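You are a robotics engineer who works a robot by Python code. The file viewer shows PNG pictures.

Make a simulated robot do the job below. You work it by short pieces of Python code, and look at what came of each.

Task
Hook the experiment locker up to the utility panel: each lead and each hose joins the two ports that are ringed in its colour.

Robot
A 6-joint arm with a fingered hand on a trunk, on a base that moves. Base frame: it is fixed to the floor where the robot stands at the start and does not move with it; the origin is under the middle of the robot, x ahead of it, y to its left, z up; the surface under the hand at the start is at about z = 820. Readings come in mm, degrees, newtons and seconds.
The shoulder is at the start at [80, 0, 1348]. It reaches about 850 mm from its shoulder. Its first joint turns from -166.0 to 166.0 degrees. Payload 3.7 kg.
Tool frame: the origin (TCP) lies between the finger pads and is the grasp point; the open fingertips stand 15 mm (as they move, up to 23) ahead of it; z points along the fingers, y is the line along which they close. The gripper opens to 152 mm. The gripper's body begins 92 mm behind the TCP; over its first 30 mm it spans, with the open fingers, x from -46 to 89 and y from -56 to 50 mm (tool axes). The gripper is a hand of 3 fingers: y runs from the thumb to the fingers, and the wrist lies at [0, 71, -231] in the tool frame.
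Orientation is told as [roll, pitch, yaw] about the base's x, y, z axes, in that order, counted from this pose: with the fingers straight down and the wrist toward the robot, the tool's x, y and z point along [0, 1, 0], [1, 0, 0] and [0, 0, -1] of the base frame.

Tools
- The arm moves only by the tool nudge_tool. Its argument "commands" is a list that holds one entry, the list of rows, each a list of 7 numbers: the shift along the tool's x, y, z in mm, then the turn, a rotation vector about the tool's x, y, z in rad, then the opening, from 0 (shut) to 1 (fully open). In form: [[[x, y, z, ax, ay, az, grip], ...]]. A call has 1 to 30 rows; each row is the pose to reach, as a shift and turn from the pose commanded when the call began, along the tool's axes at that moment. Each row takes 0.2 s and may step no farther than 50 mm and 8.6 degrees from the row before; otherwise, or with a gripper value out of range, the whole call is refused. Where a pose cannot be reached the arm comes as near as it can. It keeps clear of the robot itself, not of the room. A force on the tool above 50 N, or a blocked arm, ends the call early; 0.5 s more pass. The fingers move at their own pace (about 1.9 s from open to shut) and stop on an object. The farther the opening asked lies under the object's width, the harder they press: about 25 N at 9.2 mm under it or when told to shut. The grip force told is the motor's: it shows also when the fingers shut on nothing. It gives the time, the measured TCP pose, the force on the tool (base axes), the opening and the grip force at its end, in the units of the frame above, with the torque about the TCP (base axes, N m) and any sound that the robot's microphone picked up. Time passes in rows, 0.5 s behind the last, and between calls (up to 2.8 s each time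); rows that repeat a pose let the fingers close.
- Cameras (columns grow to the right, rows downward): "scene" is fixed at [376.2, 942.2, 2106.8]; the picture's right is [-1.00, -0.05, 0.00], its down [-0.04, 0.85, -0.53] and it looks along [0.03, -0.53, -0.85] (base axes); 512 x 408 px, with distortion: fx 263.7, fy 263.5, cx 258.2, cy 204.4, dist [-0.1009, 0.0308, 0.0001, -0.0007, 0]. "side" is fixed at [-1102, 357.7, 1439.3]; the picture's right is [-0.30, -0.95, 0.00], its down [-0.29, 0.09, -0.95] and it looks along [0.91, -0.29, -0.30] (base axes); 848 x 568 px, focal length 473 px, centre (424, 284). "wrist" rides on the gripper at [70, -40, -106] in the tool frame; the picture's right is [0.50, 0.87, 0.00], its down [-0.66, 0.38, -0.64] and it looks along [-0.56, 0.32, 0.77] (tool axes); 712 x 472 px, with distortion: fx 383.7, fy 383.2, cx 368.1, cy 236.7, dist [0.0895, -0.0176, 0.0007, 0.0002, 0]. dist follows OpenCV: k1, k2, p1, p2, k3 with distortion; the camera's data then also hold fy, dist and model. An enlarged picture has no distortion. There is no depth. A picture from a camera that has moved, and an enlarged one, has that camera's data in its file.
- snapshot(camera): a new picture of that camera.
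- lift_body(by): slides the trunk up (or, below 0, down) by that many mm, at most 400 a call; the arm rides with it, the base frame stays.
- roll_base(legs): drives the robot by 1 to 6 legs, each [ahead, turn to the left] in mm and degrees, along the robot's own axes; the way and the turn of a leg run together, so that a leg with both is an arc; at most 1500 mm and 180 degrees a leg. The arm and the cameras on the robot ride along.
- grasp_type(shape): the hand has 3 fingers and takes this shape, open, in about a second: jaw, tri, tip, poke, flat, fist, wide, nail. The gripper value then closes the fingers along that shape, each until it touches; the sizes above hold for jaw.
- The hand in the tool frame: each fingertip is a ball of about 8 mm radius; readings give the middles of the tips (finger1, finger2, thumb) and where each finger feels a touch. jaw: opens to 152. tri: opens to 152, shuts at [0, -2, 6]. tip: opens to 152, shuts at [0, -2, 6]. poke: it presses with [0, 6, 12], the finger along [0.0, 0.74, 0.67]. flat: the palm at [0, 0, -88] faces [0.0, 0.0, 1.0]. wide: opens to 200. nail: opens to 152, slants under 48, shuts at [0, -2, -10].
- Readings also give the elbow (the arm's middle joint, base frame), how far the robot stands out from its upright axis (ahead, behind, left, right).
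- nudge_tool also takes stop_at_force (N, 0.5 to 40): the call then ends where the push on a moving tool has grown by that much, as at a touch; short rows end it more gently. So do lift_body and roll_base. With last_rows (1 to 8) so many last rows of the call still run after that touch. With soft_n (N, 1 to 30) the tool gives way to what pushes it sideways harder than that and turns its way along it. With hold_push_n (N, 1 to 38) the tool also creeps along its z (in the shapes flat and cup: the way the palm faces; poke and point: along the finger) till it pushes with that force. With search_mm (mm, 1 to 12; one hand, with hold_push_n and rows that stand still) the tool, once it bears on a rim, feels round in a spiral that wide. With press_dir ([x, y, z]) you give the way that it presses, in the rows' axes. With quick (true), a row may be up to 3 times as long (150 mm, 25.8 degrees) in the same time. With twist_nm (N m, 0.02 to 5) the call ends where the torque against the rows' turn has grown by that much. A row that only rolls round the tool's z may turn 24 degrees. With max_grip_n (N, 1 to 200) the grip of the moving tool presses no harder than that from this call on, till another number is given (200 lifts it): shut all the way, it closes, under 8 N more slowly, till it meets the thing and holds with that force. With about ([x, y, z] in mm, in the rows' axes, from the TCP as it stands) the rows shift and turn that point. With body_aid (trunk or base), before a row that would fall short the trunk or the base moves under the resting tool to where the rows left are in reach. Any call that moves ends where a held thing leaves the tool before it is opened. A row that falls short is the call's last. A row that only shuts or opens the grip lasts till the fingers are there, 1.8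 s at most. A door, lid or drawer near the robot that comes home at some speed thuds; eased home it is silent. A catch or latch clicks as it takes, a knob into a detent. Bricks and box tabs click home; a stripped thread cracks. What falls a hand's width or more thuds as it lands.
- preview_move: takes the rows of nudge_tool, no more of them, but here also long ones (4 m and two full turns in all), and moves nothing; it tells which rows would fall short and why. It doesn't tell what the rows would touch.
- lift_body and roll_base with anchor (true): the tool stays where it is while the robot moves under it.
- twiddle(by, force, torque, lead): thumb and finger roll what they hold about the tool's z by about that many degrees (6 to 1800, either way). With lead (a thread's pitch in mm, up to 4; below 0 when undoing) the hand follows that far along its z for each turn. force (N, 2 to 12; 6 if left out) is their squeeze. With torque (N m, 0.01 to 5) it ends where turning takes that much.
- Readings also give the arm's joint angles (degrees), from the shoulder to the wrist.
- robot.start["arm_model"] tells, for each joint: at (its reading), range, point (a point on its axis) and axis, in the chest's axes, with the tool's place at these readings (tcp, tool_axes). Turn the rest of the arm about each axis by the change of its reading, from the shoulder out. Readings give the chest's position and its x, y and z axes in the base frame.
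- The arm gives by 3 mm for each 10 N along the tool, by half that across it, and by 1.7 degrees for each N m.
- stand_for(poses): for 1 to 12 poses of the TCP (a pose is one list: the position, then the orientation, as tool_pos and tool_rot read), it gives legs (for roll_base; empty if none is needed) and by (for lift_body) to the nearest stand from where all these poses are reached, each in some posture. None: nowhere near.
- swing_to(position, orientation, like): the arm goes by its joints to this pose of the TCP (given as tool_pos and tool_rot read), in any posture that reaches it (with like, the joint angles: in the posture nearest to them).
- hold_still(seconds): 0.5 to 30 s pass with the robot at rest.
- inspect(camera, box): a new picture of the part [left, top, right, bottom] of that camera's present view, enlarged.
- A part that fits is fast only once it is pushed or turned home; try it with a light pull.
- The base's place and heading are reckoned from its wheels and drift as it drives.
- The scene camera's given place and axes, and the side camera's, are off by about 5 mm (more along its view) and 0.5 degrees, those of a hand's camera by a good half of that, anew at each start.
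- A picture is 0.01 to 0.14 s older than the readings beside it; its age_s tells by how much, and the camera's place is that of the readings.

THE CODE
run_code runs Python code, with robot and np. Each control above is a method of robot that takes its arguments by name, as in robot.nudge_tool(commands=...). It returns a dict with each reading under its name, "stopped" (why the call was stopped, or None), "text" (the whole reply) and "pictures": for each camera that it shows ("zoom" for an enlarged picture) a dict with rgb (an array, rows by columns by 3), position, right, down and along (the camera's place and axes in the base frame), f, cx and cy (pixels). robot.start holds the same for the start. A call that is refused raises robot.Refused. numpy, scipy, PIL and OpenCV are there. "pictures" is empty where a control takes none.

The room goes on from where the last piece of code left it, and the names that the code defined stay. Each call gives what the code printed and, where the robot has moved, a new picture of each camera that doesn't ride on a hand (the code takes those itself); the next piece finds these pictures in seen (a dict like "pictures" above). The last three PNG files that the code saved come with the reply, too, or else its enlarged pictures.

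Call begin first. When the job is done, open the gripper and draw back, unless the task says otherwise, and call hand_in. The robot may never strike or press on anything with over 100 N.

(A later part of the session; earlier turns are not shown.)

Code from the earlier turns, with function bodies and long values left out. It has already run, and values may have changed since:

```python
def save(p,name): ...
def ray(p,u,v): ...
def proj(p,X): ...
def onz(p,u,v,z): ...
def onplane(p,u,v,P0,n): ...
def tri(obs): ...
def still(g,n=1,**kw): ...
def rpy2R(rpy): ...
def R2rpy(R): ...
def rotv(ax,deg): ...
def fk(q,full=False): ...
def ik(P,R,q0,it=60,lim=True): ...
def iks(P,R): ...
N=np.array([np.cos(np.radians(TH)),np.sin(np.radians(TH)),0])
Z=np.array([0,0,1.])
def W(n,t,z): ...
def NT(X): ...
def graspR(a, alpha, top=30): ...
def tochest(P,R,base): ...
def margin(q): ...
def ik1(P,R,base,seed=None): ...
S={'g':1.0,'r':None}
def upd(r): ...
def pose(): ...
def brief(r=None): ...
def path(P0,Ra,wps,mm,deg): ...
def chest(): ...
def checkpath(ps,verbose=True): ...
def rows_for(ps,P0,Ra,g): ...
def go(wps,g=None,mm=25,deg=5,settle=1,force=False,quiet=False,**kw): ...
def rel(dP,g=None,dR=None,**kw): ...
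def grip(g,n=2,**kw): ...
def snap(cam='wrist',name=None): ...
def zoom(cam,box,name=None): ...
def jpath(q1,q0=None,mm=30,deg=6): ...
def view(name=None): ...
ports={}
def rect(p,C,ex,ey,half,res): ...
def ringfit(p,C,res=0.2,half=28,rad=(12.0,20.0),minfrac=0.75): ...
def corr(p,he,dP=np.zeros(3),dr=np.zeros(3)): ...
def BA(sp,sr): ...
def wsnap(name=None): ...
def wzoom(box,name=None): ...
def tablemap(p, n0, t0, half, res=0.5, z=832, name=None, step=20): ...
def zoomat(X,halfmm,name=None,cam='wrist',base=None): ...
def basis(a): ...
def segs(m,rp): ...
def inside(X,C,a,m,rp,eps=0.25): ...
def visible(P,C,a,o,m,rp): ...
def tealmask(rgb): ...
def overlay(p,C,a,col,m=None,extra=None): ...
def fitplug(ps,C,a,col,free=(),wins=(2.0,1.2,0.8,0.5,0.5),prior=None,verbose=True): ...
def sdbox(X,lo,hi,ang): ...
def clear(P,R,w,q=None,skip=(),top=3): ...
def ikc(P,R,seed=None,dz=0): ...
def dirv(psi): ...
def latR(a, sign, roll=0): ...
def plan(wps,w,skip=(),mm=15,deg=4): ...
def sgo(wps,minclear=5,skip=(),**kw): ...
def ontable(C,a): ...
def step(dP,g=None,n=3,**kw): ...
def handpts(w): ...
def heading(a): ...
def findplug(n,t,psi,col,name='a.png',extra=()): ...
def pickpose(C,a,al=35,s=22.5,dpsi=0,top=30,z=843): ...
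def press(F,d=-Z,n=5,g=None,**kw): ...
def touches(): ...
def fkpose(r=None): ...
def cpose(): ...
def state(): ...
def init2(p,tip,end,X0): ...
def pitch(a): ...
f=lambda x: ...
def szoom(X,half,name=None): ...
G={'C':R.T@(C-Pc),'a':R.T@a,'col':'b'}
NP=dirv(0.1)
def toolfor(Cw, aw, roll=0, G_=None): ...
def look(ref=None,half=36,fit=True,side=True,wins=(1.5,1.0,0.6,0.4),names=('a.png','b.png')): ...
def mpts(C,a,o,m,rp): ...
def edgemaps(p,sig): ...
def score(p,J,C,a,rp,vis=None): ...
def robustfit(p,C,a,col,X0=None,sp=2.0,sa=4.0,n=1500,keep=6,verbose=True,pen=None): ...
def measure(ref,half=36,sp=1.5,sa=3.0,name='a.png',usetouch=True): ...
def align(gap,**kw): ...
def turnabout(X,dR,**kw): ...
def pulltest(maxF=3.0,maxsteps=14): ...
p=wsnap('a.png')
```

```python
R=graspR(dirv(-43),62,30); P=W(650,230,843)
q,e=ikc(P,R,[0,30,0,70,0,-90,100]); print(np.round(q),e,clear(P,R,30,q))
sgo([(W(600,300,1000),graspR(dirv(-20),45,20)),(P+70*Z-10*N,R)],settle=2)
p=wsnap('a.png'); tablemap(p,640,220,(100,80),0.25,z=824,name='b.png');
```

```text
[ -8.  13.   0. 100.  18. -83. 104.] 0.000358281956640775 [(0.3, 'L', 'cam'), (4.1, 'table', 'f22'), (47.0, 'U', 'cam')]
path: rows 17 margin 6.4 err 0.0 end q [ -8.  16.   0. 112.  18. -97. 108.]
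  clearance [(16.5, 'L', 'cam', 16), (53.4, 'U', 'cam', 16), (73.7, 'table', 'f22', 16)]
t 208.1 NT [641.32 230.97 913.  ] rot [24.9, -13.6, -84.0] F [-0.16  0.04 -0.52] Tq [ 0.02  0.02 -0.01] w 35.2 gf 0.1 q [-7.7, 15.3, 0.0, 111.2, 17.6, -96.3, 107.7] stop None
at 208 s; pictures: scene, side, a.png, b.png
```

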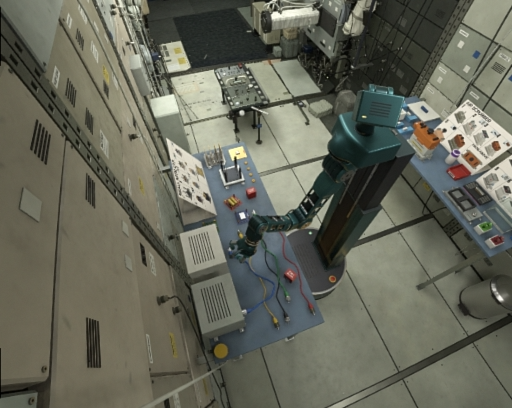

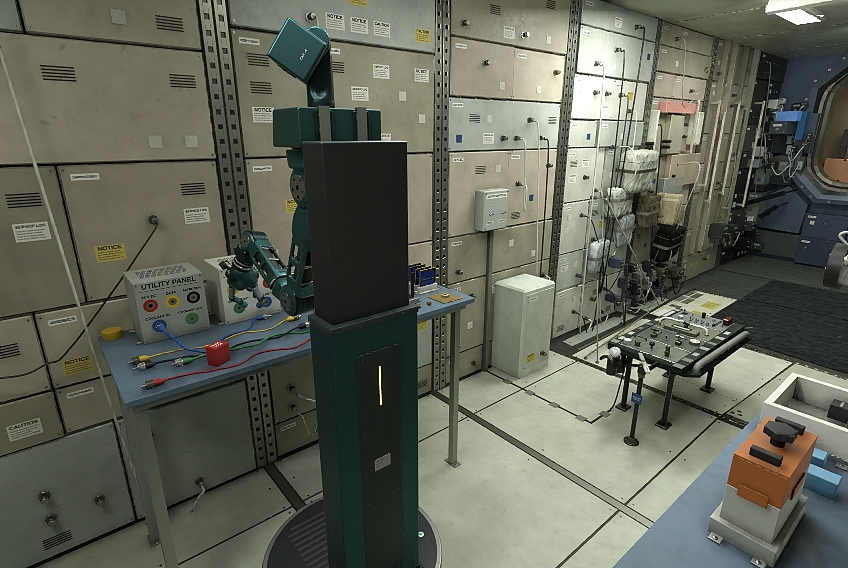

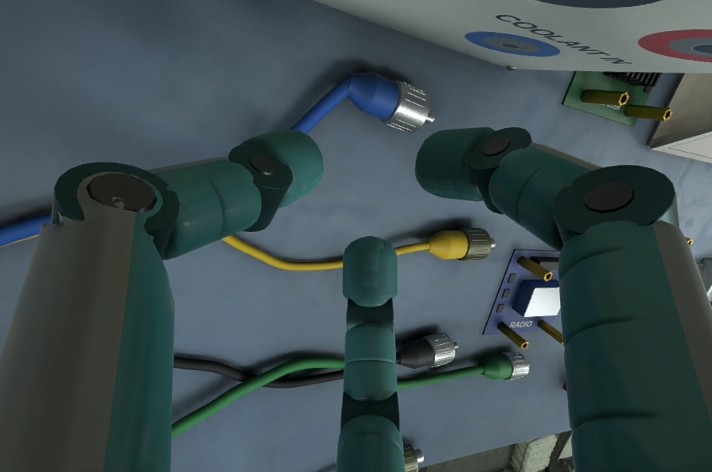

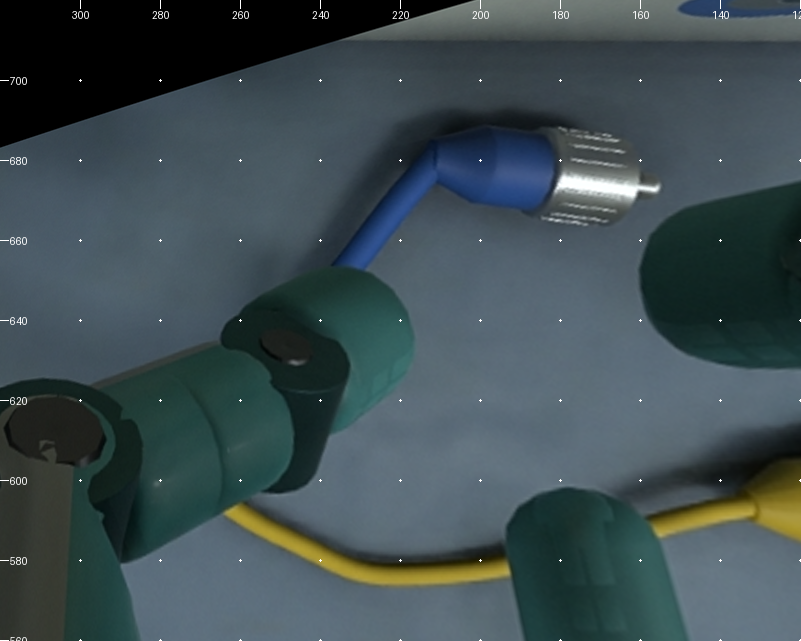

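```python
R=graspR(dirv(-38),56,30); P=W(641,243,843)
grip(0.17)
sgo([(P+12*Z,R)],mm=12,deg=3,settle=2)
wsnap('a.png')
r=press(3,n=12); state()
grip(0.06,3); state()
r=press(4,n=4); state()
grip(0.0,3); state()
wsnap('b.png')
```

```text
t 209.2 NT [641.55 230.99 913.1 ] rot [24.9, -13.6, -84.0] F [0.12 0.05 0.16] Tq [-0.   -0.03  0.  ] w 23.6 gf 0.0 q [-7.7, 15.3, 0.0, 111.2, 17.6, -96.3, 107.7] stop None
   tips [[18.0, 9.1, 5.0], [-18.3, 10.2, 5.6], [0.5, -21.6, 7.4]]
path: rows 4 margin 21.4 err 0.0 end q [-11.   9.   0. 106.  15. -82. 100.]
  clearance [(13.4, 'L', 'cam', 0), (15.7, 'table', 'f22', 3), (39.6, 'U', 'cam', 3)]
t 210.7 NT [640.9  241.93 854.8 ] rot [30.3, -16.2, -80.3] F [-0.11  0.27 -0.04] Tq [0.02 0.   0.02] w 24.8 gf 0.0 q [-11.0, 8.8, 0.0, 104.9, 14.7, -81.3, 99.5] stop None
t 213.6 NT [640.36 242.47 841.7 ] rot [30.4, -16.3, -80.4] F [0.07 0.19 0.41] Tq [ 0.   -0.02 -0.02] w 25.6 gf 0.1 q [-11.0, 8.1, 0.0, 102.7, 14.9, -78.4, 98.8] stop None
    touch : [None, None, [-5.0, -21.7, 14.3]]
   cam-pose [640.05 241.85 841.49] tips [[18.0, 9.1, 5.0], [-18.1, 11.0, 5.6], [-0.4, -19.8, 6.8]] touch(world) [None, None, [646.5, 257.5, 821.1]]
t 214.7 NT [639.86 242.57 840.1 ] rot [30.3, -16.2, -80.4] F [0.24 0.1  0.89] Tq [ 0.01 -0.03  0.01] w 12.0 gf 0.1 q [-11.0, 8.1, 0.0, 102.5, 14.9, -78.4, 98.7] stop None
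   tips [[5.8, 4.3, 3.1], [-6.2, 3.8, 2.2], [0.3, -9.8, 3.5]]
   cam-pose [640.31 241.81 839.97] tips [[5.8, 4.3, 3.1], [-6.2, 3.8, 2.2], [0.3, -9.8, 3.5]] touch(world) []
t 216.0 NT [641.09 243.47 838.7 ] rot [30.4, -16.2, -80.3] F [0.01 0.49 3.13] Tq [0.06 0.02 0.01] w 9.4 gf 0.0 q [-11.0, 8.0, 0.0, 102.1, 15.0, -77.7, 98.5] stop None
    touch : [None, [-11.8, 1.8, 15.5], [-4.6, -13.2, 14.5]]
   cam-pose [640.74 241.68 838.76] tips [[10.8, 6.2, 5.2], [-10.9, 5.9, 6.4], [0.2, -12.1, 6.2]] touch(world) [None, [636.9, 235.2, 820.7], [645.9, 249.3, 820.8]]
t 217.1 NT [640.96 243.42 838.7 ] rot [30.4, -16.2, -80.3] F [-0.69  1.14  5.53] Tq [0.   0.   0.02] w 0.2 gf 24.7 q [-11.0, 8.0, 0.0, 102.1, 15.0, -77.7, 98.5] stop None
    touch : [None, [-5.2, 1.1, 11.5], [-2.9, -8.2, 13.3]]
   tips [[3.0, 2.5, 5.8], [-7.3, 3.8, 6.8], [-0.8, -8.9, 6.5]]
   cam-pose [641.08 243.05 838.56] tips [[3.0, 2.5, 5.8], [-7.3, 3.8, 6.8], [-0.8, -8.9, 6.5]] touch(world) [None, [641.4, 238.3, 826.8], [646.1, 246.3, 823.8]]
at 217 s; pictures: scene, side, a.png, b.png
```

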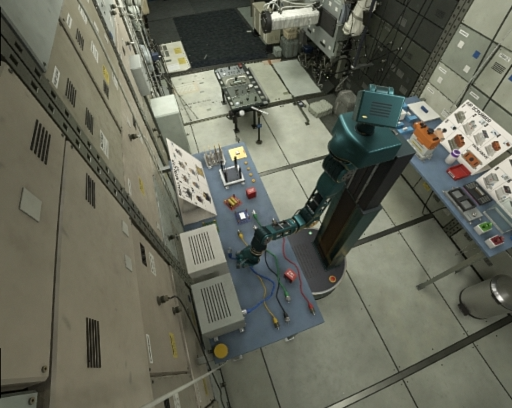

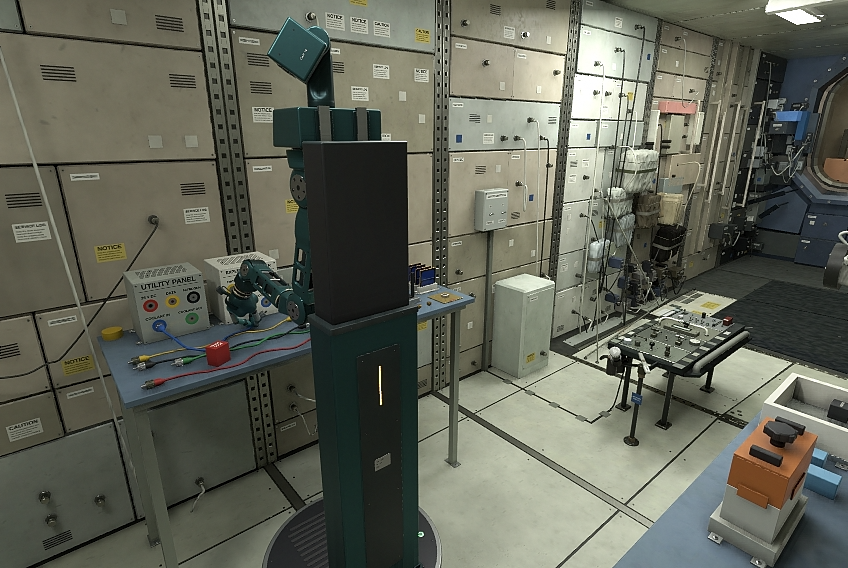

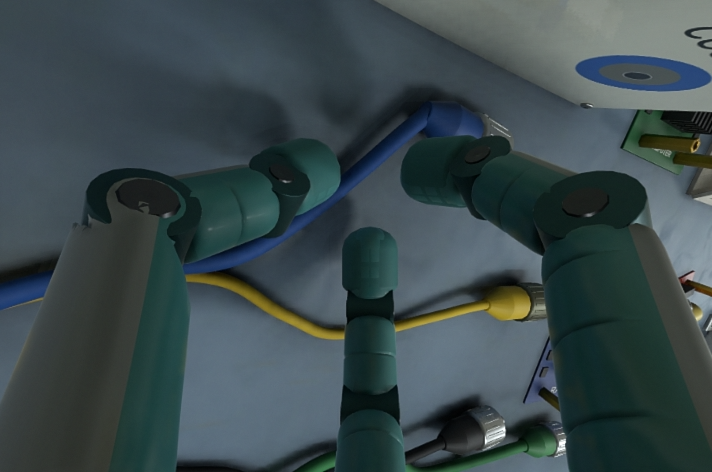

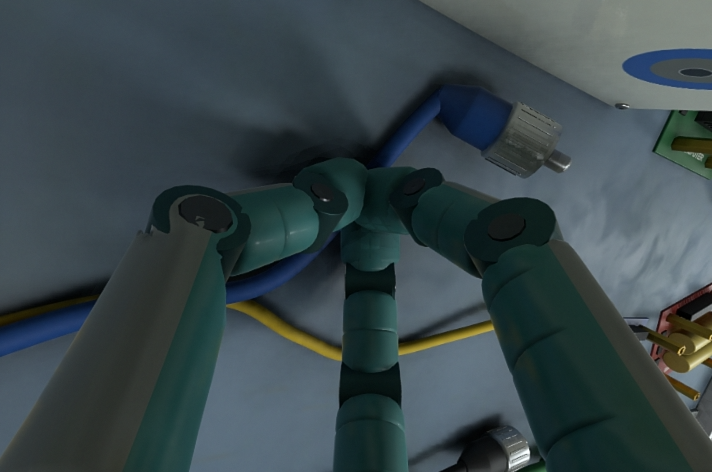

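```python
rel(2.0*Z-6*dirv(-35),mm=2,settle=2); state()
if not S['r']['stopped']:
    rel(-20*dirv(-30)+1*Z,mm=3,settle=2); state()
p=wsnap('a.png'); tablemap(p,640,220,(100,80),0.25,z=828,name='b.png');
```

```text
t 219.1 NT [635.64 246.54 837.8 ] rot [30.4, -16.2, -80.3] F [ 0.26 -0.58  0.73] Tq [-0.01  0.01 -0.01] w 0.2 gf 11.5 q [-11.8, 7.3, 0.0, 103.1, 14.5, -78.0, 99.4] stop None
   cam-pose [635.83 245.82 838.56] tips [[1.9, -0.7, 3.8], [-7.3, 3.8, 6.8], [-0.1, -7.6, 6.5]] touch(world) []
t 221.2 NT [618.66 255.77 839.5 ] rot [30.4, -16.2, -80.3] F [ 0.5  -0.7   0.41] Tq [-0.01  0.   -0.05] w 0.2 gf 11.6 q [-14.1, 4.9, 0.0, 106.4, 13.2, -78.3, 101.7] stop None
   cam-pose [617.48 254.85 838.46] tips [[1.9, -0.7, 3.8], [-7.1, 3.8, 7.7], [-0.1, -7.6, 6.5]] touch(world) []
at 221 s; pictures: scene, side, a.png, b.png
```

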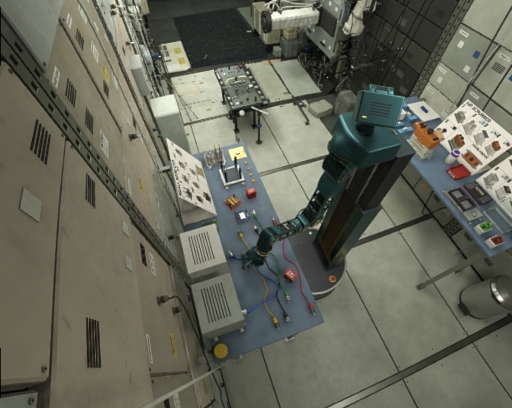

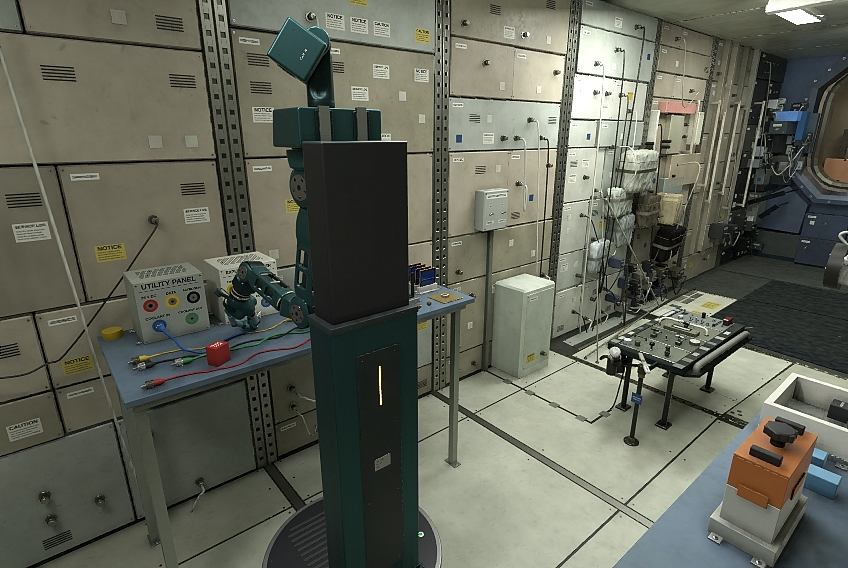

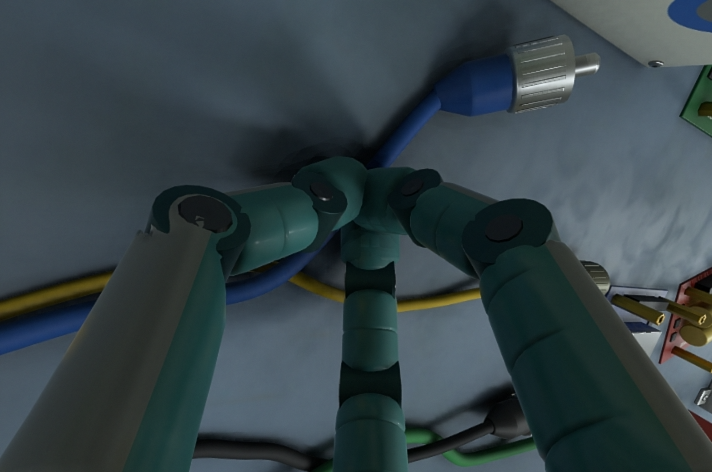

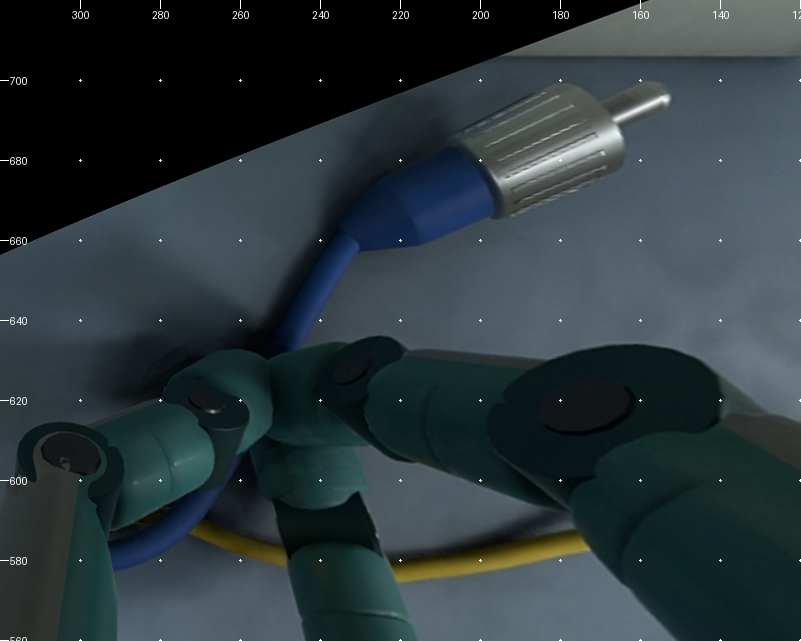

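```python
rel(-22*dirv(-20)+7*Z,mm=3,settle=2); state()
szoom(W(640,220,840),60,'c.png')
grip(0.17,3)
rel(50*Z,mm=8,settle=3)
p=wsnap('a.png'); tablemap(p,620,230,(100,80),0.25,z=830,name='b.png');
```

```text
t 223.3 NT [598.39 264.07 845.5 ] rot [30.4, -16.2, -80.3] F [-0.22 -0.36 -0.01] Tq [0.02 0.   0.02] w 0.2 gf 11.5 q [-16.3, 2.3, 0.0, 111.1, 11.9, -79.9, 104.2] stop None
   cam-pose [599.14 263.66 845.66] tips [[1.9, -0.7, 3.8], [-7.1, 3.8, 7.7], [-0.1, -7.6, 6.5]] touch(world) []
t 224.7 NT [598.58 263.99 845.6 ] rot [30.4, -16.2, -80.3] F [-0.17 -0.24  0.07] Tq [-0.   -0.01  0.05] w 25.1 gf 0.0 q [-16.3, 2.3, 0.0, 111.1, 11.9, -79.9, 104.2] stop None
   tips [[18.2, 11.4, 6.2], [-17.9, 11.0, 5.7], [-0.5, -22.1, 7.8]]
t 226.8 NT [598.68 261.58 895.7 ] rot [30.4, -16.2, -80.3] F [-0.01 -0.33  0.42] Tq [ 0.01 -0.01 -0.02] w 25.1 gf 0.1 q [-16.3, 5.5, 0.0, 119.0, 11.7, -90.8, 106.5] stop None
at 227 s; pictures: scene, side, c.png, a.png, b.png
```

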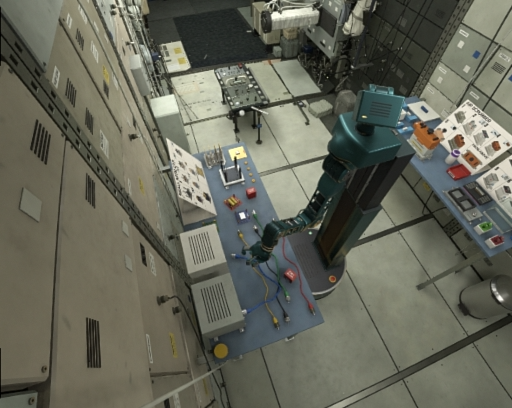

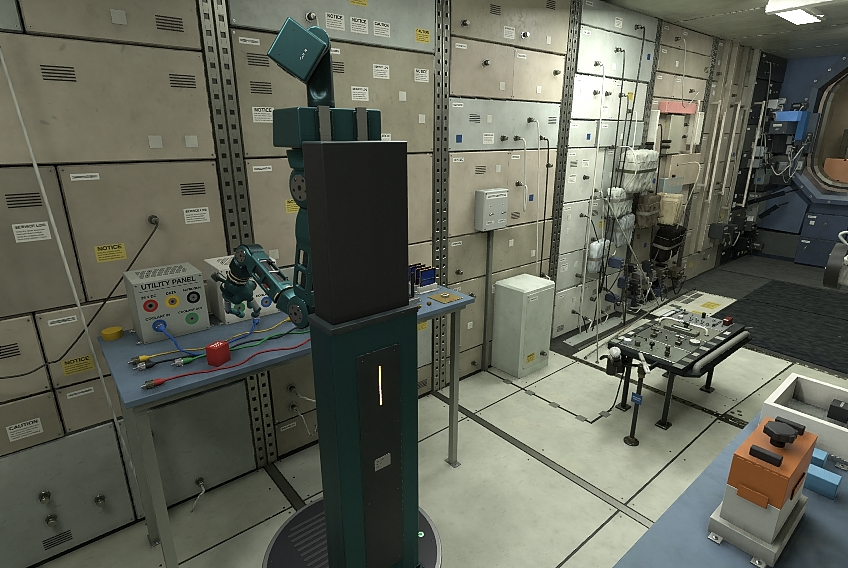

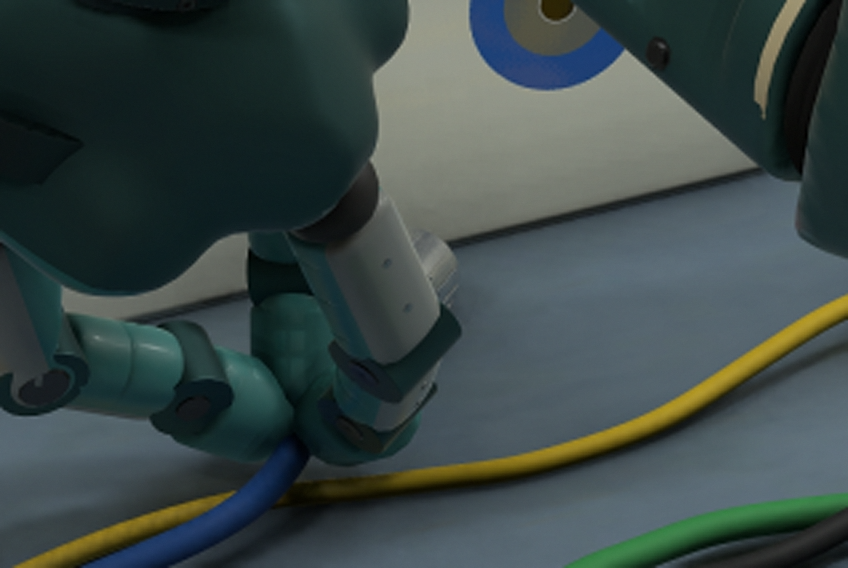

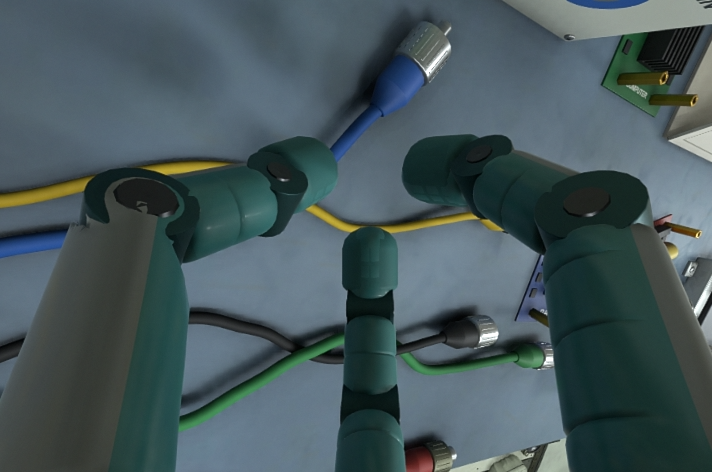

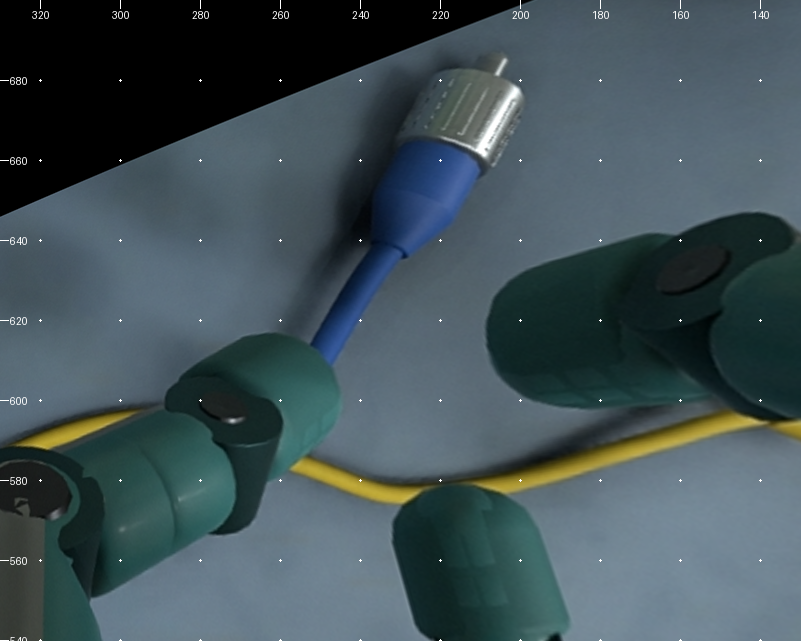

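```python
def findplug(n,t,psi,col,name='a.png',sp=2.5,sa=5,zc=830.5):
    a=dirv(psi); C=W(n,t,zc); z=zoomat(C-17*a,38)
    C,a=robustfit(z,C,a,col,sp=sp,sa=sa,n=1500,keep=5,verbose=False,pen=lambda C,a:2*((C-10*a)[2]-zc)**2+(a[2]*15)**2)
    overlay(z,C,a,col).save(name); print('plug',col,NT(C),'heading %.1f pitch %.1f'%(heading(a),pitch(a))); return C,a,z
def goexact(P,R,**kw):
    Pc,_=cpose(); Pm,_=pose(); return go([(P+Pm-Pc,R)],**kw)
def descend(C,a,al=47,dpsi=0,s=23.5,top=30,minclear=3,skip=()):
    P,R=pickpose(C,a,al=al,dpsi=dpsi,s=s,top=top)
    if abs(S['g']-0.21)>0.005: grip(0.21)
    e,out=plan([(P+25*Z,R),(P+3*Z,R)],32,skip=('table',)+tuple(skip))
    if e>2 or out[0][0]<minclear: raise RuntimeError('plan rejected')
    go([(P+25*Z,R)],mm=12,deg=3,settle=2,quiet=True); goexact(P+5*Z,R,mm=5,settle=2)
    press(4,n=8); press(4,n=3); state()
def closeup():
    grip(0.165,3); press(4,n=4); state()
    grip(0.12,3); press(3,n=4); 
    grip(0.085,3); state()
def liftup(h=30):
    rel([0,0,8],mm=1.5,settle=2)
    if not S['r']['stopped']: rel([0,0,h-8],mm=4,settle=3)
    state()
C,a,zz=findplug(676,212,-31,'b')
descend(C,a); wsnap('b.png')
```

```text
plug b [676.23 211.91 830.64] heading -28.4 pitch 0.1
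t 227.6 NT [598.68 261.58 895.7 ] rot [30.4, -16.2, -80.3] F [0.11 0.22 0.27] Tq [0.02 0.01 0.  ] w 30.9 gf 0.1 q [-16.3, 5.5, 0.0, 119.0, 11.7, -90.8, 106.5] stop None
   tips [[21.0, 12.1, 5.9], [-21.1, 12.8, 6.0], [-0.2, -24.9, 7.3]]
path: rows 7 margin 25.9 err 0.0 end q [ -7.   5.   0. 105.  18. -75.  82.]
  clearance [(21.0, 'L', 'f11', 4), (55.9, 'U', 'cam', 4), (133.7, 'cube', 'palm', 0), (138.9, 'radio', 'f20', 6)]
t 231.0 NT [654.65 223.11 848.  ] rot [38.9, -20.1, -73.7] F [ 0.07  0.14 -0.13] Tq [-0.04  0.04  0.01] w 30.9 gf 0.1 q [-7.4, 5.0, 0.0, 104.3, 17.4, -74.7, 82.5] stop None
t 232.8 NT [655.39 223.35 843.6 ] rot [39.0, -19.9, -73.9] F [0.39 0.26 1.89] Tq [ 0.1  -0.05  0.03] w 32.0 gf 0.2 q [-7.4, 4.8, 0.0, 103.2, 17.7, -73.1, 82.0] stop None
    touch : [None, None, [-5.3, -25.7, 15.5]]
t 233.6 NT [655.32 223.16 843.7 ] rot [39.0, -19.9, -73.9] F [0.58 1.27 3.45] Tq [ 0.09 -0.06  0.  ] w 31.9 gf 0.1 q [-7.4, 4.8, 0.0, 103.2, 17.7, -73.1, 82.0] stop None
    touch : [None, None, [-4.9, -25.7, 14.5]]
   cam-pose [655.52 223.3  843.55] tips [[21.0, 12.1, 5.9], [-21.1, 12.8, 6.0], [0.6, -23.8, 6.3]] touch(world) [None, None, [662.8, 241.9, 821.3]]
at 234 s; pictures: scene, side, a.png, b.png
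```

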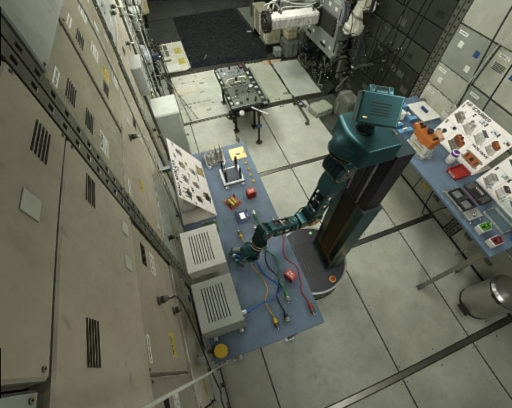

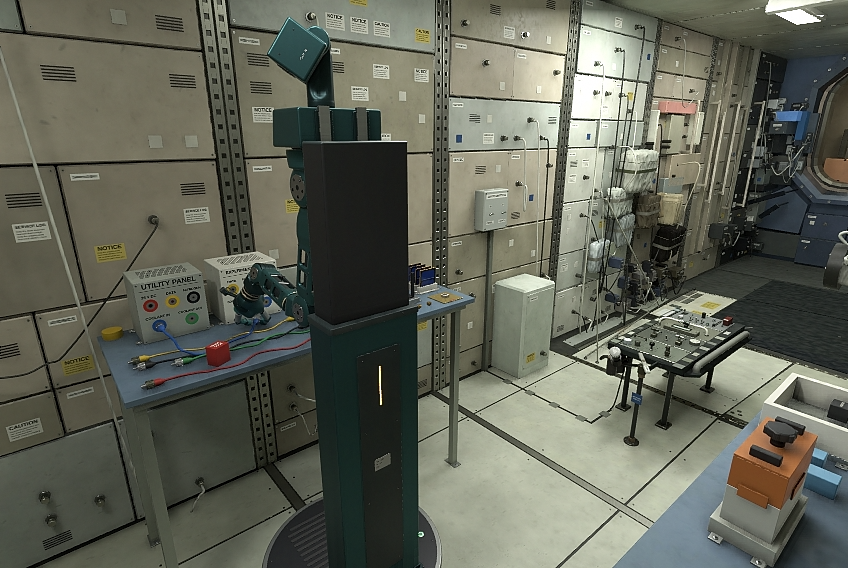

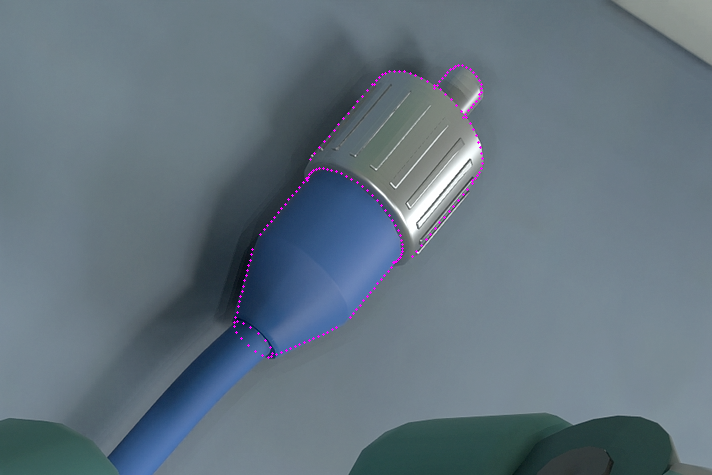

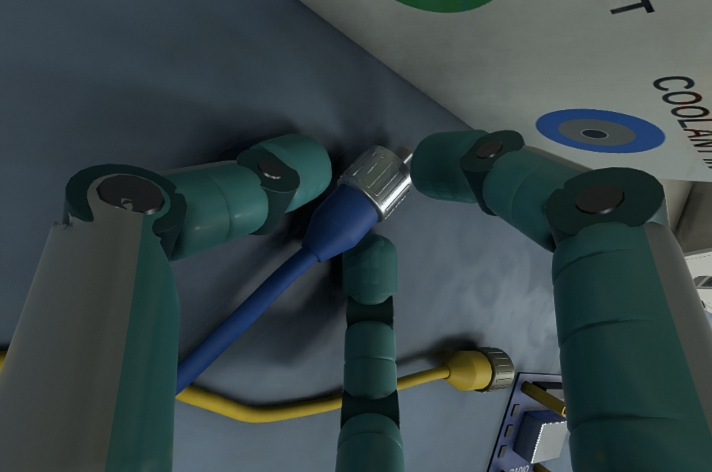

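```python
closeup(); liftup(34)
def newgrasp(col):
    G.clear(); G.update(C=np.array([6.5,3.8,26.]),a=np.array([0.5,0.3,0.81]),col=col); G['a']/=np.linalg.norm(G['a'])
    measure(None,sp=2.5,sa=6); measure(None,sp=1.0,sa=2)
if not S['r']['stopped']: newgrasp('b')
```

```text
t 235.1 NT [655.5  222.55 843.2 ] rot [39.3, -20.2, -73.9] F [0.2  0.05 4.45] Tq [-0.05 -0.11 -0.04] w 28.5 gf 10.3 q [-7.6, 4.7, 0.0, 103.1, 17.3, -72.9, 82.0] stop None
    touch : [[8.1, 6.3, 10.8], [-15.1, 4.8, 5.8], [-3.3, -15.6, 5.3]]
   tips [[10.3, 5.8, 2.7], [-16.2, 9.9, 5.0], [-0.1, -20.1, 4.7]]
t 236.4 NT [655.39 223.35 841.1 ] rot [39.0, -20.0, -73.7] F [-0.09 -0.06  2.9 ] Tq [ 0.01 -0.   -0.02] w 27.0 gf 5.5 q [-7.5, 4.7, 0.0, 103.1, 17.5, -73.1, 82.0] stop None
    touch : [[11.8, 5.6, 13.4], [-14.0, 4.0, 5.3], [-2.3, -14.8, 4.5]]
   cam-pose [653.88 222.94 840.99] tips [[14.2, 8.3, 4.1], [-16.3, 10.0, 5.2], [-0.1, -20.1, 4.7]] touch(world) [[670.8, 214.9, 840.1], [645.6, 215.5, 830.2], [656.1, 235.0, 831.3]]
t 237.5 NT [654.96 223.09 843.9 ] rot [39.4, -20.2, -73.8] F [ 0.46 -0.43  3.83] Tq [-0.04 -0.08  0.  ] w 27.0 gf 24.1 q [-7.5, 4.7, 0.0, 103.4, 17.4, -73.0, 82.0] stop None
    touch : [[3.3, 1.8, 8.1], [-13.8, 3.1, 5.3], [-3.3, -13.9, 5.0]]
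   tips [[6.1, 3.7, -0.6], [-14.0, 7.6, 3.7], [-0.3, -18.0, 3.9]]
t 238.8 NT [655.52 223.4  845.6 ] rot [39.1, -20.1, -73.8] F [ 0.26 -0.33  4.16] Tq [-0.03 -0.02  0.01] w 26.4 gf 23.3 q [-7.5, 4.9, 0.0, 103.6, 17.4, -73.7, 82.2] stop None
    touch : [[1.6, 0.1, 7.6], [-12.9, 3.4, 9.1], [-2.9, -12.7, 5.1]]
t 239.9 NT [654.9  222.14 845.7 ] rot [39.1, -20.1, -73.8] F [-0.01 -0.4   3.77] Tq [-0.07 -0.09 -0.01] w 26.4 gf 25.0 q [-7.5, 4.9, 0.0, 103.7, 17.3, -73.7, 82.2] stop None
    touch : [[2.0, 1.0, 9.5], [-14.0, 2.5, 6.4], [-2.5, -12.5, 4.6]]
   tips [[4.6, 3.3, 0.6], [-14.0, 7.3, 3.7], [-0.6, -16.0, 2.7]]
   cam-pose [655.29 223.16 845.66] tips [[4.6, 3.3, 0.6], [-14.0, 7.3, 3.7], [-0.6, -16.0, 2.7]] touch(world) [[662.5, 219.4, 840.3], [647.8, 216.8, 833.6], [657.3, 233.0, 836.5]]
t 242.0 NT [654.61 223.02 849.9 ] rot [38.8, -20.1, -73.8] F [ 0.07 -0.02 -0.47] Tq [ 0.02 -0.02  0.02] w 26.6 gf 11.5 q [-7.4, 5.0, 0.0, 104.9, 17.3, -75.2, 82.7] stop None
    touch : [None, [-11.9, 3.7, 6.3], [-3.9, -13.4, 5.6]]
t 244.5 NT [654.39 223.54 876.7 ] rot [38.9, -20.1, -73.7] F [-0.09 -0.28 -0.41] Tq [ 0.06 -0.02 -0.01] w 25.9 gf 11.1 q [-7.5, 6.1, 0.0, 109.3, 17.0, -80.5, 84.4] stop None
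    touch : [None, [-12.9, 2.7, 7.6], [-3.6, -13.3, 6.0]]
   cam-pose [655.81 222.54 878.11] tips [[5.9, 3.1, -0.6], [-14.0, 7.3, 3.7], [0.0, -18.0, 4.0]] touch(world) [None, [649.8, 215.7, 865.9], [657.8, 232.5, 867.0]]
   in hand [ 5.76  2.63 25.42] [0.64 0.36 0.67] changed [-0.74 -1.17 -0.58] 11.9 deg heading -28.3 pitch 0.7
   in hand [ 5.71  2.66 25.58] [0.65 0.36 0.67] changed [-0.05  0.03  0.16] 0.3 deg heading -28.1 pitch 0.9
at 245 s; pictures: scene, side, a.png
```

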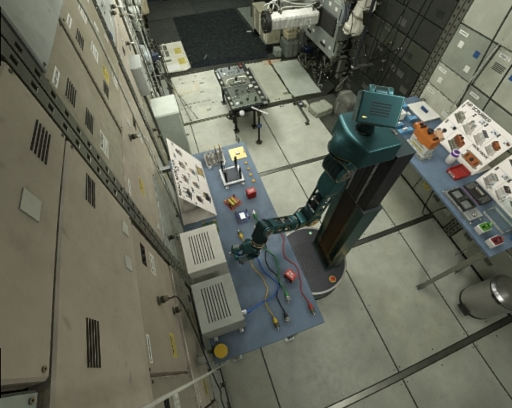

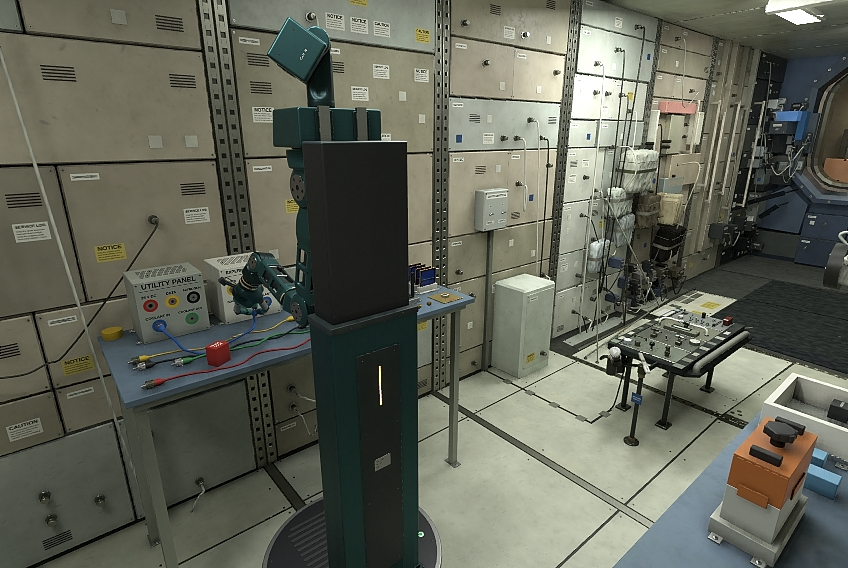

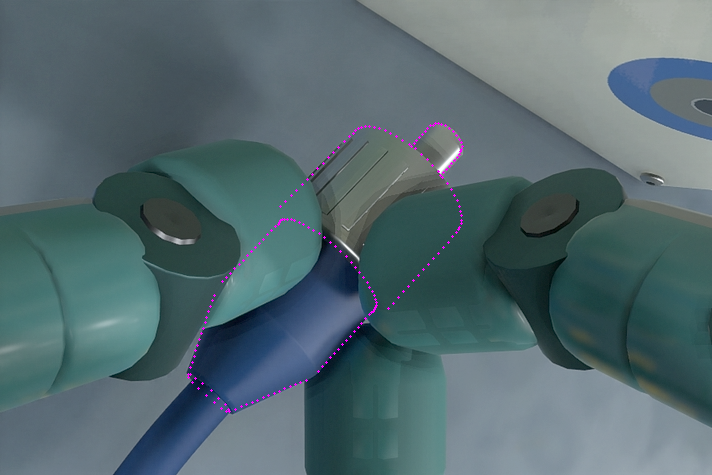

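```python
rel([0,0,-29],mm=4,settle=1); press(2,n=5)
grip(0.21,3); press(4,n=6); press(4,n=3); state()
Pc,R=cpose(); a0=R@G['a']; C0=Pc+R@G['C']
C,a,zz=findplug(*NT(C0)[:2],heading(a0),'b'); d=C-Pc; print('s of TCP %.1f lateral %.1f'%(d@dirv(heading(a)),d@dirv(heading(a)+90)))
```

```text
t 246.8 NT [652.68 221.97 847.1 ] rot [38.8, -20.1, -73.8] F [ 0.41 -0.06 -0.1 ] Tq [ 0.01 -0.01  0.  ] w 26.4 gf 11.6 q [-7.5, 5.0, 0.0, 104.3, 17.4, -74.6, 82.5] stop None
    touch : [None, [-13.2, 2.6, 6.8], [-4.0, -12.4, 5.2]]
t 248.3 NT [654.26 223.48 845.4 ] rot [38.9, -20.1, -73.6] F [ 0.02 -0.2   0.55] Tq [-0.04 -0.01  0.02] w 26.4 gf 17.5 q [-7.5, 4.9, 0.0, 103.8, 17.4, -74.1, 82.4] stop None
    touch : [None, [-13.3, 3.3, 7.2], [-4.0, -12.7, 4.6]]
t 249.8 NT [654.39 223.   844.7 ] rot [38.8, -20.2, -73.7] F [ 0.23 -0.52  1.88] Tq [-0.03 -0.03  0.  ] w 30.4 gf 0.1 q [-7.5, 4.9, 0.0, 103.7, 17.4, -74.0, 82.3] stop None
    touch : [None, [-15.0, 3.6, 5.2], [-4.8, -14.6, 6.1]]
   tips [[8.1, 5.3, -0.9], [-16.5, 9.8, 4.2], [-0.4, -20.9, 4.8]]
t 251.2 NT [653.85 223.54 843.  ] rot [39.1, -20.1, -73.7] F [-0.06  0.09  2.58] Tq [-0.02  0.01 -0.03] w 31.8 gf 0.0 q [-7.5, 4.8, 0.0, 103.3, 17.4, -73.3, 82.2] stop None
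    touch : [[5.0, 1.8, 7.2], [-14.9, 4.4, 5.9], [-5.1, -15.3, 5.1]]
t 252.1 NT [653.78 223.36 842.8 ] rot [39.1, -20.1, -73.6] F [-0.1  -0.09  3.76] Tq [-0.01 -0.04  0.  ] w 32.5 gf 0.0 q [-7.5, 4.8, 0.0, 103.3, 17.4, -73.3, 82.1] stop None
    touch : [[5.6, 1.8, 8.2], [-14.9, 3.0, 5.1], [-5.2, -17.2, 6.2]]
   cam-pose [655.67 222.6  842.86] tips [[7.6, 5.1, 0.8], [-16.5, 9.8, 4.2], [-0.6, -20.6, 3.6]] touch(world) [[664.9, 219.0, 840.8], [646.6, 216.0, 831.3], [656.9, 235.9, 829.3]]
plug b [675.14 212.16 830.83] heading -27.9 pitch 0.7
s of TCP 22.1 lateral -0.1
at 252 s; pictures: scene, side, a.png
```

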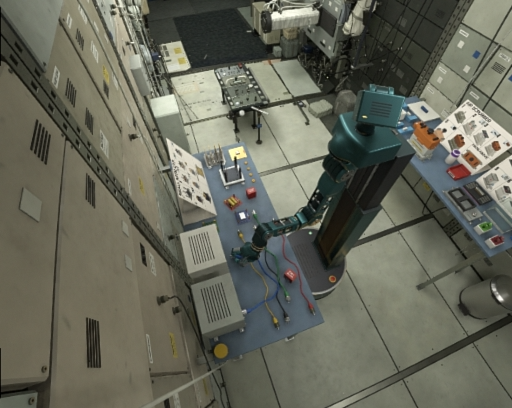

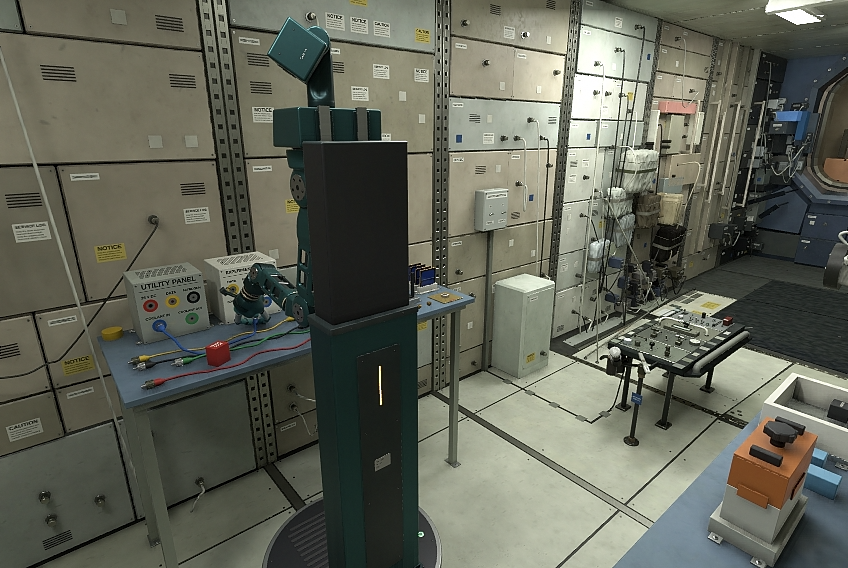

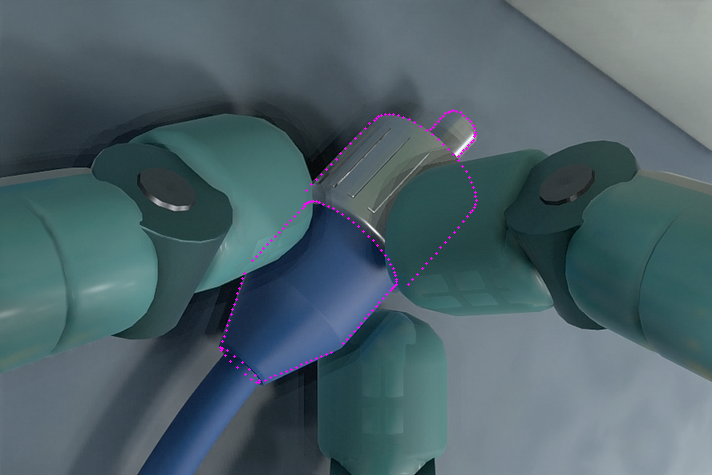

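```python
rel(3*Z-1.5*dirv(heading(a)),mm=3,settle=1,quiet=True)
grip(0.33,3); grip(0.2,3)
press(4,n=6); press(4,n=3); state()
grip(0.172,3); press(4,n=4); state()
grip(0.15,3); state()
rel([0,0,10],mm=2,settle=2); state()
```

```text
t 254.5 NT [653.23 226.27 845.9 ] rot [38.9, -20.0, -73.7] F [-0.45 -0.09  1.44] Tq [ 0.05 -0.01 -0.04] w 49.2 gf 0.0 q [-7.6, 4.6, 0.0, 104.1, 17.5, -74.0, 82.5] stop None
    touch : [None, None, [-5.3, -34.9, 14.8]]
   tips [[27.8, 15.9, 6.4], [-28.8, 17.4, 6.2], [0.3, -31.6, 6.1]]
t 256.2 NT [653.37 225.03 844.9 ] rot [38.9, -20.0, -73.7] F [-0.26 -0.25  0.72] Tq [0.01 0.02 0.  ] w 30.0 gf 1.4 q [-7.6, 4.6, 0.0, 104.0, 17.5, -73.8, 82.4] stop None
    touch : [None, [-15.4, 4.2, 7.5], [-5.1, -16.7, 6.0]]
   tips [[17.4, 9.8, 4.2], [-18.2, 10.3, 4.9], [0.2, -21.4, 5.2]]
t 257.6 NT [652.96 224.55 841.2 ] rot [39.2, -19.7, -73.6] F [-0.12  0.36  2.31] Tq [ 0.1  -0.01 -0.01] w 26.9 gf 0.5 q [-7.6, 4.4, 0.0, 103.3, 17.8, -72.8, 82.0] stop None
    touch : [None, [-15.1, 3.7, 7.5], [-5.5, -21.4, 13.8]]
t 258.4 NT [652.96 224.55 841.2 ] rot [39.2, -19.7, -73.6] F [0.17 1.36 4.06] Tq [ 0.09 -0.05  0.01] w 26.9 gf 0.6 q [-7.5, 4.4, 0.0, 103.3, 17.8, -72.8, 82.0] stop None
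    touch : [None, [-14.9, 4.3, 7.1], [-4.9, -20.6, 14.2]]
   cam-pose [653.95 226.07 840.71] tips [[19.4, 10.8, 6.4], [-18.2, 10.8, 6.2], [0.4, -21.1, 5.9]] touch(world) [None, [646.0, 217.7, 828.1], [660.5, 240.1, 820.5]]
t 259.2 NT [652.89 224.36 841.  ] rot [39.2, -19.8, -73.8] F [0.   1.13 3.89] Tq [ 0.04 -0.05  0.  ] w 26.0 gf 0.0 q [-7.6, 4.4, 0.0, 103.3, 17.8, -72.8, 82.0] stop None
    touch : [None, [-16.8, 5.0, 10.3], [-4.8, -18.8, 12.3]]
   tips [[18.1, 10.9, 6.0], [-18.2, 10.8, 6.2], [0.2, -19.4, 6.4]]
t 260.5 NT [652.81 224.71 841.  ] rot [39.2, -19.9, -73.7] F [0.07 0.74 4.03] Tq [0.04 0.   0.01] w 25.0 gf 0.1 q [-7.6, 4.5, 0.0, 103.2, 17.7, -72.8, 82.0] stop None
    touch : [None, [-17.3, 5.3, 11.6], [-5.1, -19.3, 13.0]]
   cam-pose [653.7  226.05 840.69] tips [[18.1, 10.9, 6.0], [-18.2, 10.8, 6.2], [0.2, -19.4, 6.4]] touch(world) [None, [646.5, 214.9, 823.8], [659.3, 239.2, 821.6]]
t 261.8 NT [652.83 224.49 840.8 ] rot [39.2, -20.0, -73.7] F [-0.33  0.49  3.87] Tq [-0.04 -0.06  0.  ] w 24.3 gf 3.4 q [-7.7, 4.4, 0.0, 103.2, 17.6, -72.7, 82.0] stop None
    touch : [[13.4, 9.4, 14.5], [-14.9, 4.6, 5.9], [-3.2, -14.3, 6.9]]
   tips [[16.2, 9.1, 4.8], [-17.9, 10.2, 6.1], [0.3, -18.6, 6.2]]
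   cam-pose [654.57 225.94 841.74] tips [[16.2, 9.1, 4.8], [-17.9, 10.2, 6.1], [0.3, -18.6, 6.2]] touch(world) [[673.1, 214.3, 842.3], [645.9, 217.7, 830.2], [657.5, 236.6, 829.9]]
t 263.4 NT [653.8  224.75 849.7 ] rot [38.9, -20.0, -73.7] F [-0.02 -0.53 -0.51] Tq [ 0.01 -0.03 -0.01] w 23.9 gf 3.0 q [-7.7, 4.8, 0.0, 104.6, 17.4, -74.6, 82.7] stop None
    touch : [None, [-14.9, 5.9, 6.5], [-3.5, -12.1, 5.1]]
   cam-pose [653.42 224.77 849.97] tips [[14.8, 8.5, 5.0], [-17.9, 10.2, 6.1], [0.3, -18.6, 6.2]] touch(world) [None, [644.9, 215.1, 838.4], [654.8, 233.9, 840.0]]
at 263 s; pictures: scene, side
```

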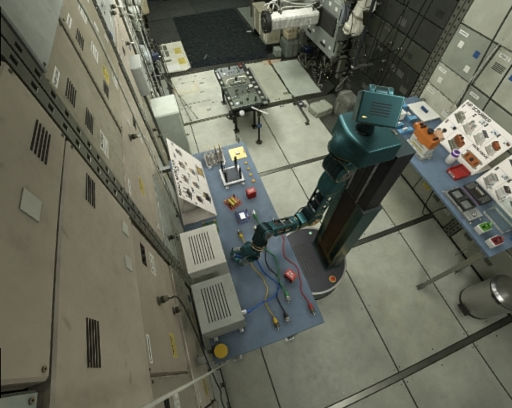

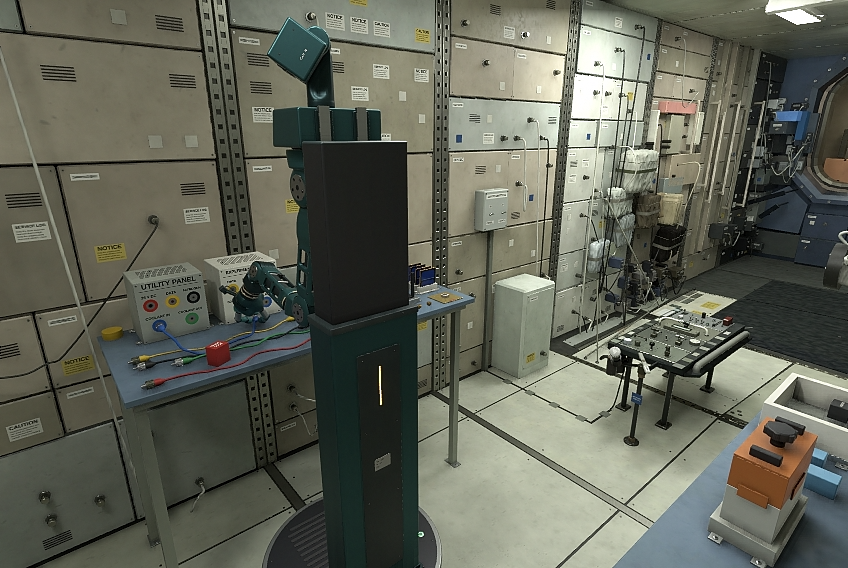

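```python
grip(0.12,3); state()
grip(0.09,3); state()
rel([0,0,24],mm=4,settle=3); state()
newgrasp('b')
def graspinfo():
    tc=S['r'].get('touch'); a=G['a']; e1=np.array([0.866,0.5,0]); u=e1-a*(e1@a); u/=np.linalg.norm(u); s=np.cross(u,a)
    print('   alpha %.1f'%np.degrees(np.arccos(a[2])),'contacts (s,up,side)',[None if t is None else (np.array([-a,u,s])@(np.array(t)-G['C'])).round(1).tolist() for t in tc],'TCP',(np.array([-a,u,s])@(-G['C'])).round(1))
graspinfo()
```

```text
t 264.5 NT [653.8  224.75 849.6 ] rot [38.9, -19.8, -73.5] F [-0.15 -0.32 -0.17] Tq [ 0.02  0.01 -0.02] w 23.5 gf 9.2 q [-7.7, 4.8, 0.0, 104.6, 17.4, -74.5, 82.7] stop None
    touch : [[6.1, 4.4, 10.0], [-13.8, 4.8, 6.2], [-2.4, -12.2, 4.5]]
   tips [[9.9, 6.2, 1.9], [-15.7, 10.3, 5.3], [0.3, -17.5, 4.9]]
   cam-pose [653.74 225.16 849.49] tips [[9.9, 6.2, 1.9], [-15.7, 10.3, 5.3], [0.3, -17.5, 4.9]] touch(world) [[664.2, 218.6, 847.3], [646.1, 216.8, 838.4], [655.6, 234.8, 840.6]]
t 265.6 NT [653.8  224.75 849.6 ] rot [38.9, -19.9, -73.8] F [-0.08 -0.25 -0.2 ] Tq [ 0.    0.01 -0.02] w 23.1 gf 17.4 q [-7.7, 4.8, 0.0, 104.6, 17.4, -74.5, 82.7] stop None
    touch : [[4.2, 3.4, 10.1], [-13.7, 5.4, 5.9], [-3.4, -13.3, 4.7]]
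   tips [[8.2, 4.6, 2.9], [-15.7, 10.3, 5.3], [0.3, -17.5, 5.0]]
   cam-pose [653.29 224.95 849.63] tips [[8.2, 4.6, 2.9], [-15.7, 10.3, 5.3], [0.3, -17.5, 5.0]] touch(world) [[662.4, 219.0, 845.9], [645.4, 216.1, 839.1], [654.7, 235.4, 839.7]]
t 267.9 NT [652.74 223.45 873.2 ] rot [38.9, -19.9, -73.8] F [ 0.06  0.17 -0.6 ] Tq [0.01 0.01 0.03] w 23.2 gf 17.5 q [-7.5, 5.8, 0.0, 108.8, 17.2, -79.6, 84.2] stop None
    touch : [[4.4, 4.2, 8.0], [-13.7, 4.9, 4.6], [-2.7, -13.5, 4.7]]
   cam-pose [653.24 224.   874.83] tips [[8.2, 4.6, 2.9], [-16.5, 10.5, 5.0], [0.3, -17.5, 5.0]] touch(world) [[661.1, 218.0, 873.0], [644.6, 216.1, 865.0], [655.2, 234.7, 865.2]]
   in hand [ 4.98  4.8  29.25] [0.44 0.28 0.85] changed [-1.52  1.    3.25] 4.4 deg heading -30.0 pitch -15.7
   in hand [ 4.99  4.78 29.2 ] [0.44 0.28 0.85] changed [ 0.02 -0.01 -0.05] 0.2 deg heading -29.9 pitch -15.5
   alpha 31.5 contacts (s,up,side) [[18.5, 10.4, -0.3], [29.2, -1.0, -10.0], [29.4, -0.5, 11.4]] TCP [28.4  9.5  0.9]
at 268 s; pictures: scene, side, a.png
```

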